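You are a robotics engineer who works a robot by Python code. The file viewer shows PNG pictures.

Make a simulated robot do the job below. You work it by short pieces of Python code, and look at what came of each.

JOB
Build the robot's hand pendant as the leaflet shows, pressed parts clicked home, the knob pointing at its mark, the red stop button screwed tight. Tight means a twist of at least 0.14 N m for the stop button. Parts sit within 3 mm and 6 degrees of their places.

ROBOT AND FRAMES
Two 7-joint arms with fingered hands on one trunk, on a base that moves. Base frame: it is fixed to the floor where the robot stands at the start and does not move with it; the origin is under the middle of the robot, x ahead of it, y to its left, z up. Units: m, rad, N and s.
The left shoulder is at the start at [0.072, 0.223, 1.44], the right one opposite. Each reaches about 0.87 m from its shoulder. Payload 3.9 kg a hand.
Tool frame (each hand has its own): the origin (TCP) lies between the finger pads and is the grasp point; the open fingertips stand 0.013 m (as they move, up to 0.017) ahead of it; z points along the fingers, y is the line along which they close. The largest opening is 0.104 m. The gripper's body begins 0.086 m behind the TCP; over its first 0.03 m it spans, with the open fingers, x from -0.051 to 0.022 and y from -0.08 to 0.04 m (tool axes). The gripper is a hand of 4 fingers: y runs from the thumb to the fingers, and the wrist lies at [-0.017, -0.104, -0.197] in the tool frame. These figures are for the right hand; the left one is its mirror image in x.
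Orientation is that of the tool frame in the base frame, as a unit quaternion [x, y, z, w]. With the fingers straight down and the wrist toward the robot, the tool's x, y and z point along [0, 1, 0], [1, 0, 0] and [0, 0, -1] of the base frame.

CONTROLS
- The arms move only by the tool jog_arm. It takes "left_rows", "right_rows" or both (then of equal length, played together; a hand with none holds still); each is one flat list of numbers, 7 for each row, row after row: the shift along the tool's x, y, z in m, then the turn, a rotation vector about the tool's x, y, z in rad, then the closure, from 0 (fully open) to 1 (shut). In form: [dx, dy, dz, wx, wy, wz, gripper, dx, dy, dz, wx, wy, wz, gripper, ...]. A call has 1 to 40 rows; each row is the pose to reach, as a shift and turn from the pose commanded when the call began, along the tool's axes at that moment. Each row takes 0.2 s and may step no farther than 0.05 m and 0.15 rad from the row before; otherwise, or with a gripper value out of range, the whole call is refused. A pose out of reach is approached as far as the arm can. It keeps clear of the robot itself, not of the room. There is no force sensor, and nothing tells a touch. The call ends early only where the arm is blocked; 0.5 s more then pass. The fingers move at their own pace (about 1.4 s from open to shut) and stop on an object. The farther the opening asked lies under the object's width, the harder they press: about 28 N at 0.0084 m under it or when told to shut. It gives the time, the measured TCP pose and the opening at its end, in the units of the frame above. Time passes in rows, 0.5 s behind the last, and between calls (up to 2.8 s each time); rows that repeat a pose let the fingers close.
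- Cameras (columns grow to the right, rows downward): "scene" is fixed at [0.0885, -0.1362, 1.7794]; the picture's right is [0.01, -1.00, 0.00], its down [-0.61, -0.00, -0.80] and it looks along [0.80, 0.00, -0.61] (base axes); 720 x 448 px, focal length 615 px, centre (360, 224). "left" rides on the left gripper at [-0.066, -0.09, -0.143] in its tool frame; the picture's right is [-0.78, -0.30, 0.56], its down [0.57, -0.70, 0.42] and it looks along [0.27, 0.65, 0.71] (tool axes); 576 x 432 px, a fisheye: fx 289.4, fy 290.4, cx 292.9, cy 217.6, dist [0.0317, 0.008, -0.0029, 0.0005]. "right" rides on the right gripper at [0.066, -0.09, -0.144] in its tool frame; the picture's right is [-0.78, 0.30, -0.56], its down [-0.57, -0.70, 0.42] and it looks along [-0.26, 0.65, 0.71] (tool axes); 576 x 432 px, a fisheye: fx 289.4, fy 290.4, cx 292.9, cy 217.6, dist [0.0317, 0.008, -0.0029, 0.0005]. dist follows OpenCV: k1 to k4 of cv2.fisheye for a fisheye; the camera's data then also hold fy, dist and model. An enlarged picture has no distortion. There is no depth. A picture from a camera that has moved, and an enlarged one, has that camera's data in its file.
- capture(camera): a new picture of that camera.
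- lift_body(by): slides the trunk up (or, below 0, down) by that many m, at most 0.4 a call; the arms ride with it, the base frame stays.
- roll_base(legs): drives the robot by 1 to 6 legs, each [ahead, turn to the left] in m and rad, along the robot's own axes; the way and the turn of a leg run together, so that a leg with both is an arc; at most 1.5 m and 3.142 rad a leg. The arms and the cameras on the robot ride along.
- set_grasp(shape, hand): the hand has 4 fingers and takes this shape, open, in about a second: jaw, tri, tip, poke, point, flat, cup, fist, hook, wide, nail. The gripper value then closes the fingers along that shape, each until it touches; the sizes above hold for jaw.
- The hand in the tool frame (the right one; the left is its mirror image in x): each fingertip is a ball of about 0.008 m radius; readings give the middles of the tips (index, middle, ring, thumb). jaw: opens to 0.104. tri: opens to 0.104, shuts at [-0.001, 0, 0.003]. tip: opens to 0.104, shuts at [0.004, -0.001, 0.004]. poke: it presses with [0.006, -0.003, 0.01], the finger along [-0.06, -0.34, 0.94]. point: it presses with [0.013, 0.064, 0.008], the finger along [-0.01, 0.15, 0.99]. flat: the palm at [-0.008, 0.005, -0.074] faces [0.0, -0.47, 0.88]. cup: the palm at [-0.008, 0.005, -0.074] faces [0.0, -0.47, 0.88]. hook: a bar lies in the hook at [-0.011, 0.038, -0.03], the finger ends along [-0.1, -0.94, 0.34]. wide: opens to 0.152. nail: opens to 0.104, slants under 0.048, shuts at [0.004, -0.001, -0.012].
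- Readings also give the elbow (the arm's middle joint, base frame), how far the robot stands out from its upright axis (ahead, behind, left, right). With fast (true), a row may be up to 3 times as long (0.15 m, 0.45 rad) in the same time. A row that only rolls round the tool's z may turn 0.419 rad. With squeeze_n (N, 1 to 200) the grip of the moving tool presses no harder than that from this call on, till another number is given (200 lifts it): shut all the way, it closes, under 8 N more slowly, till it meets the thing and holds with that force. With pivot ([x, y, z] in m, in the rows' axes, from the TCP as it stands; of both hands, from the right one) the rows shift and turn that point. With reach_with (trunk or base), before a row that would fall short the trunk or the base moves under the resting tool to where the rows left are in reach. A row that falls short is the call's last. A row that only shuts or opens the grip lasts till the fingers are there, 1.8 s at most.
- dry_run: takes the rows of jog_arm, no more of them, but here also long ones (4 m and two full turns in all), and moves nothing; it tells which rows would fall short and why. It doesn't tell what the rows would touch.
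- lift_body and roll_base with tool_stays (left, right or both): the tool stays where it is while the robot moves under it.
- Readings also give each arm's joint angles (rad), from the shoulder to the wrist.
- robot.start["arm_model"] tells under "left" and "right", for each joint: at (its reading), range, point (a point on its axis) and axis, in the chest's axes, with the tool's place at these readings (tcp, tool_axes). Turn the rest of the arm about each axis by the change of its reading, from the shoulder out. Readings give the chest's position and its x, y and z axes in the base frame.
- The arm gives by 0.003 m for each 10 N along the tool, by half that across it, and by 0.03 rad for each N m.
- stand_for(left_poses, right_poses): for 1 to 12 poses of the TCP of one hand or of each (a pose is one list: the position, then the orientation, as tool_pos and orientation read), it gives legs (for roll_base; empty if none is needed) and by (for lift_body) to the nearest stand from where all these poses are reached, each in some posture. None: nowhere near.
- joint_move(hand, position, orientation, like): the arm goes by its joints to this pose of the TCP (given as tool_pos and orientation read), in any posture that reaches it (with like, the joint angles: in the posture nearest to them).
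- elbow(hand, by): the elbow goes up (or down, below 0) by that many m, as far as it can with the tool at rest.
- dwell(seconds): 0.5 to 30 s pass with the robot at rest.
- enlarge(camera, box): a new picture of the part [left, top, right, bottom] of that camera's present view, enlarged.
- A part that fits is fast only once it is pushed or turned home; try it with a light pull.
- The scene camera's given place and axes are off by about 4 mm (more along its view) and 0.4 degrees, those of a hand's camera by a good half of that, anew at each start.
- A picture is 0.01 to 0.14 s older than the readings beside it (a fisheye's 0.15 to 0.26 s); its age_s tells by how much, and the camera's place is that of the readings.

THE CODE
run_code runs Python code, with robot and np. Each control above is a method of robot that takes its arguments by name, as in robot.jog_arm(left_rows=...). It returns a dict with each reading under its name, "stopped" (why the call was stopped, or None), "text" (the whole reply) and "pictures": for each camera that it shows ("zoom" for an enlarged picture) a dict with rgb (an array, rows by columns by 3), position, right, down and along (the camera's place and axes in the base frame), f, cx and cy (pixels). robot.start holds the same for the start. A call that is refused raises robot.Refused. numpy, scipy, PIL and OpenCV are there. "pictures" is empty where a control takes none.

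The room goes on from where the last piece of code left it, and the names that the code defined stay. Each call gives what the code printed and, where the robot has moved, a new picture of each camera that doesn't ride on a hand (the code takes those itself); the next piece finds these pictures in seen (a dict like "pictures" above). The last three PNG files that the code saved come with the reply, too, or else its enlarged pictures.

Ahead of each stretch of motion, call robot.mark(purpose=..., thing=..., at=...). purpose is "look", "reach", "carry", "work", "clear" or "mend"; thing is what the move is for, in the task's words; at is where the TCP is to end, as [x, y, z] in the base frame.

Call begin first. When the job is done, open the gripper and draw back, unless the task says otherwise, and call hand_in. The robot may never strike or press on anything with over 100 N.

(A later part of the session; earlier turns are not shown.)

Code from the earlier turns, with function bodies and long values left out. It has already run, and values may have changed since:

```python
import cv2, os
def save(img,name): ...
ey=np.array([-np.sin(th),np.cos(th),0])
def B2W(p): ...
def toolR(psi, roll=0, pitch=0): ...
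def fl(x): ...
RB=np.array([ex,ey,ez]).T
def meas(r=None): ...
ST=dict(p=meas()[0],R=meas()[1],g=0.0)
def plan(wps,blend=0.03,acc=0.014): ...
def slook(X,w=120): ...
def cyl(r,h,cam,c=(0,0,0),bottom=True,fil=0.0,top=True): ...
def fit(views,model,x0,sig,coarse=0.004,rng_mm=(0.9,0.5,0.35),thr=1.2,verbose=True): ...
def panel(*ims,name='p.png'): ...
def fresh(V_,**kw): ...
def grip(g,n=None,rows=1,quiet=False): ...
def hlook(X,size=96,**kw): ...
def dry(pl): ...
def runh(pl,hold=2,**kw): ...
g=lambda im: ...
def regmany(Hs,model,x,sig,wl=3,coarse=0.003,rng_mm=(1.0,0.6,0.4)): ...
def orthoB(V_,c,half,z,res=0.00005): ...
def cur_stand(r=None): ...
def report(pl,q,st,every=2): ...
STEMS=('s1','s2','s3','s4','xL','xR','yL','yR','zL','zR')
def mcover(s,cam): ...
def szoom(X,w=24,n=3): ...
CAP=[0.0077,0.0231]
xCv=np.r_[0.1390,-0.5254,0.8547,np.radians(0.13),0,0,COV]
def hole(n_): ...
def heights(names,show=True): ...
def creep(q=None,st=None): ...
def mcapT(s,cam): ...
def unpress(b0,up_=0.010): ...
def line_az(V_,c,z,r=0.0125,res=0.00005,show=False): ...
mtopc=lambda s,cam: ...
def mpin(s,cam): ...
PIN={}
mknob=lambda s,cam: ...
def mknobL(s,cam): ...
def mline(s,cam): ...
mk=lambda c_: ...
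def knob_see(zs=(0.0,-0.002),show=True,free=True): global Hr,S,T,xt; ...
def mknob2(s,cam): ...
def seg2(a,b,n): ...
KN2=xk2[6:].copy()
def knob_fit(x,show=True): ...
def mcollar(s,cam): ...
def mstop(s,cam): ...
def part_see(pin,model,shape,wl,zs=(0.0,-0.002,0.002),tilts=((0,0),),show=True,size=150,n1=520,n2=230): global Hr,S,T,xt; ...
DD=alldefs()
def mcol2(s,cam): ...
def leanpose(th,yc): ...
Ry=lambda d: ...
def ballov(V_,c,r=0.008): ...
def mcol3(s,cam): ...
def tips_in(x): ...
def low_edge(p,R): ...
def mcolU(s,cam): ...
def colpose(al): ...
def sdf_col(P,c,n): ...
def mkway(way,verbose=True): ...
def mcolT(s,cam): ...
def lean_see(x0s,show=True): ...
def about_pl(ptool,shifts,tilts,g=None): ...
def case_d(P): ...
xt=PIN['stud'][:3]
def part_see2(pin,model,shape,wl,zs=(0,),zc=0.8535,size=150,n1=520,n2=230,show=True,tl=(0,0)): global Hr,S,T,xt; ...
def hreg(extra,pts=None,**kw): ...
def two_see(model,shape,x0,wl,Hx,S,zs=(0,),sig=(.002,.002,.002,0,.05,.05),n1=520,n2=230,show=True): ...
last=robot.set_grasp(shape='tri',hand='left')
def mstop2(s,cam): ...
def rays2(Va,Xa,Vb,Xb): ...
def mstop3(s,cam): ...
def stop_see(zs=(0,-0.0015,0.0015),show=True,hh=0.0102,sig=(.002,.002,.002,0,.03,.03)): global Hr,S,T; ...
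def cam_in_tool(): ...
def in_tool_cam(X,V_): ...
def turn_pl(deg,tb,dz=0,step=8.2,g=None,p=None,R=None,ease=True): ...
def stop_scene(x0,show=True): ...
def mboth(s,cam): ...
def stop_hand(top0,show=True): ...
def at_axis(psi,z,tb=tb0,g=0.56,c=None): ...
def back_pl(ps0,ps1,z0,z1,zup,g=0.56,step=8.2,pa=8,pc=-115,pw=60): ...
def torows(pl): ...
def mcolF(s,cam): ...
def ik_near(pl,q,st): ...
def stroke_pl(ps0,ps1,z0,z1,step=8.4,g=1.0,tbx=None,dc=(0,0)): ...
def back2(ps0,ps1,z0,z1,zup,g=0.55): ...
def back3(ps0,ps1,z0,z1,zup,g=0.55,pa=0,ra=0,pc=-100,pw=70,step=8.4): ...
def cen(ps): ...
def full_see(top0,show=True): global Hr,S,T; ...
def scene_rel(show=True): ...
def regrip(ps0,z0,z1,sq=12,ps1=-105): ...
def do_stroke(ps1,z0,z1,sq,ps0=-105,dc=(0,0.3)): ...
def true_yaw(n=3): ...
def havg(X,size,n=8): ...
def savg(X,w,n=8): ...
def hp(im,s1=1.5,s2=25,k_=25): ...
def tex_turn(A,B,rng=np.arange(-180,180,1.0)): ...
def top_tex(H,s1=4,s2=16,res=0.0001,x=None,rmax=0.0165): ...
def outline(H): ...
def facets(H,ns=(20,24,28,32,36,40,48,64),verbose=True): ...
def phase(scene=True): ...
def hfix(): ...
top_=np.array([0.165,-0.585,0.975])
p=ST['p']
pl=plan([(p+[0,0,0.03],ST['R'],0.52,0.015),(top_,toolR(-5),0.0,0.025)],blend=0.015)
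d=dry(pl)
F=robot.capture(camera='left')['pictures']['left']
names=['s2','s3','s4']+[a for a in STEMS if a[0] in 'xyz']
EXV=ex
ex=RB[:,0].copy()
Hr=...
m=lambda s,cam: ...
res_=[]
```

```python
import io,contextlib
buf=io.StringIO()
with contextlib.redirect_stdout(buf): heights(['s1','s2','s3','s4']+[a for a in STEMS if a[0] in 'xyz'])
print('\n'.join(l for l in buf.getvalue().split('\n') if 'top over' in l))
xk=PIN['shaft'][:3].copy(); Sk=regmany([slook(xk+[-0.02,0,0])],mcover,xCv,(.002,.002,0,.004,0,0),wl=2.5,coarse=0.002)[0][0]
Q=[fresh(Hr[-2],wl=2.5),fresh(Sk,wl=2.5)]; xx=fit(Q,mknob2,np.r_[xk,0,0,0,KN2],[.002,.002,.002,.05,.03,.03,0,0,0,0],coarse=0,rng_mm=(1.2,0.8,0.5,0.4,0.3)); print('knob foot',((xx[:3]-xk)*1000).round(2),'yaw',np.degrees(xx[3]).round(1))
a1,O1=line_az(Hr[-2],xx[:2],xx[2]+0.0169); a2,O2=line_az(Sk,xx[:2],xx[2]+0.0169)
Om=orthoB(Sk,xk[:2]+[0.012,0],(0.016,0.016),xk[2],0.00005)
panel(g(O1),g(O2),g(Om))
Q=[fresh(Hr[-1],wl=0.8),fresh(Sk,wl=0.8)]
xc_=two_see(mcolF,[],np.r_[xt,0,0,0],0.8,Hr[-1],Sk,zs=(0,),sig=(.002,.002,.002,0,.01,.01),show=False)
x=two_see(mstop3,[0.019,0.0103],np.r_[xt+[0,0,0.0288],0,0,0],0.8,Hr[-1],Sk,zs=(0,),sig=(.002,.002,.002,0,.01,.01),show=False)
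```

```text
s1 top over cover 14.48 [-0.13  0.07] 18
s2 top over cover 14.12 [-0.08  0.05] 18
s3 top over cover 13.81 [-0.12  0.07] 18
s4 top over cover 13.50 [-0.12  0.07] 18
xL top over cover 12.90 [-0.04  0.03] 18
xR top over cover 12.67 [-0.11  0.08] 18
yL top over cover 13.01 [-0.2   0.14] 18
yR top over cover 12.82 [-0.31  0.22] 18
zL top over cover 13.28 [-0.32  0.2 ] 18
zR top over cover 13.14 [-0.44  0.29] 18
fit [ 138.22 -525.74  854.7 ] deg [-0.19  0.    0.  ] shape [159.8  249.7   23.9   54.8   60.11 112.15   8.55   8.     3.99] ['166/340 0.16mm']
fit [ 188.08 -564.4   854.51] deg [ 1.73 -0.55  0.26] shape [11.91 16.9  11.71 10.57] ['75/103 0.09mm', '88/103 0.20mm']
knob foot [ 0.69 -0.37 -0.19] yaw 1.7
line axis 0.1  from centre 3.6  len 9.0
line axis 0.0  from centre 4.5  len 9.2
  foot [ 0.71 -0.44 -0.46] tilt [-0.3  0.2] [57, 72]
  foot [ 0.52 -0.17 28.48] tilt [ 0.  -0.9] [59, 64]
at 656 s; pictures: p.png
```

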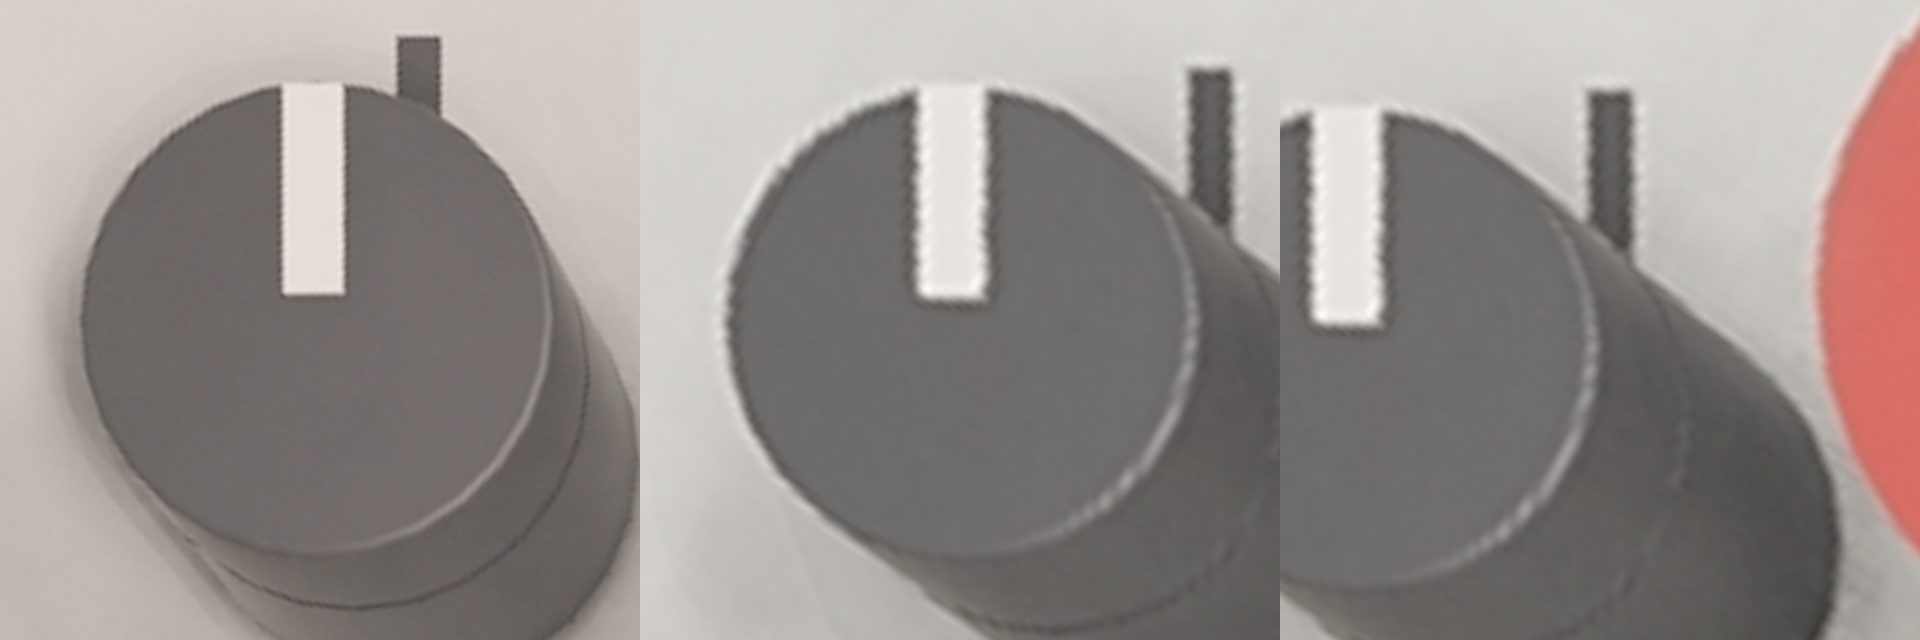

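```python
save(g(szoom([0.075,-0.625,0.845],70,3)),'a.png'); save(g(szoom([0.12,-0.45,0.85],110,3)),'b.png')
r=robot.capture(camera='scene'); save(r['pictures']['scene']['rgb'],'c.png'); print(last['left_finger_gap'],last['right_finger_gap'],meas()[0])
```

```text
0.1014 0.1034 [ 0.1647 -0.5872  0.9753]
at 656 s; pictures: a.png, b.png, c.png
```

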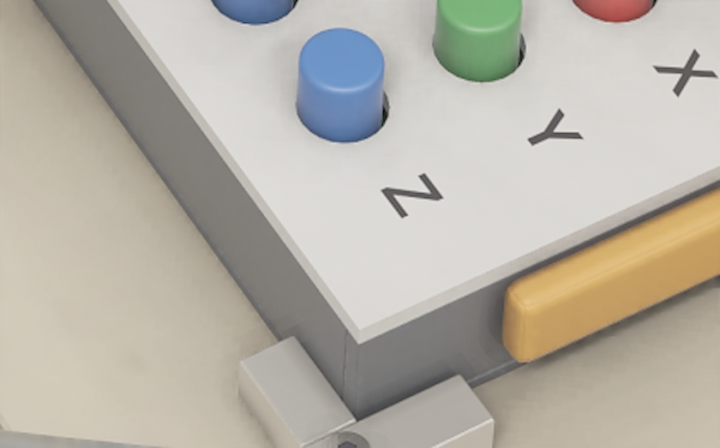

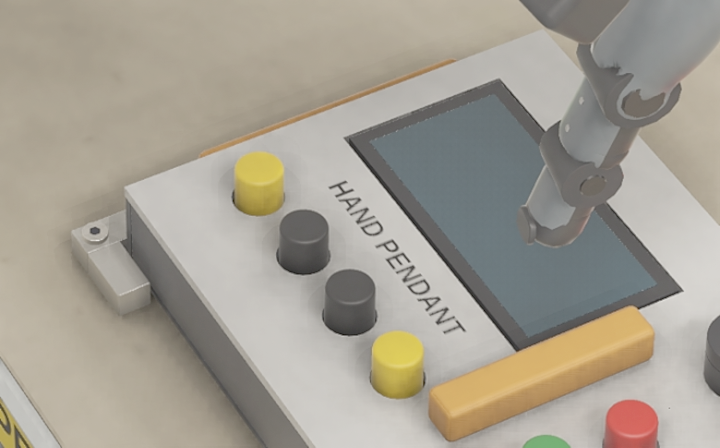

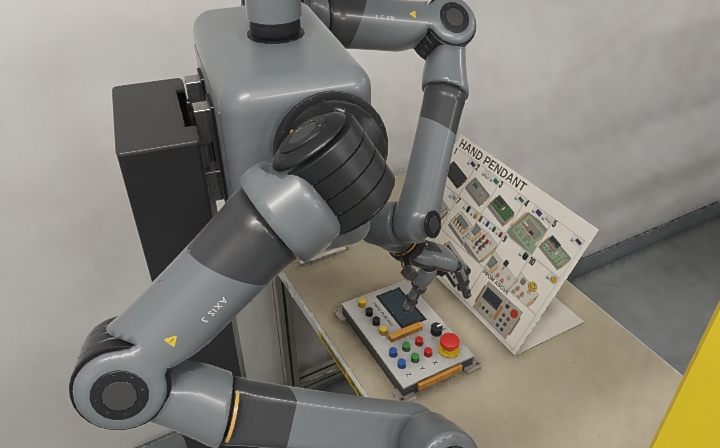

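Request:
hand_in()

```text
Handed in.
```

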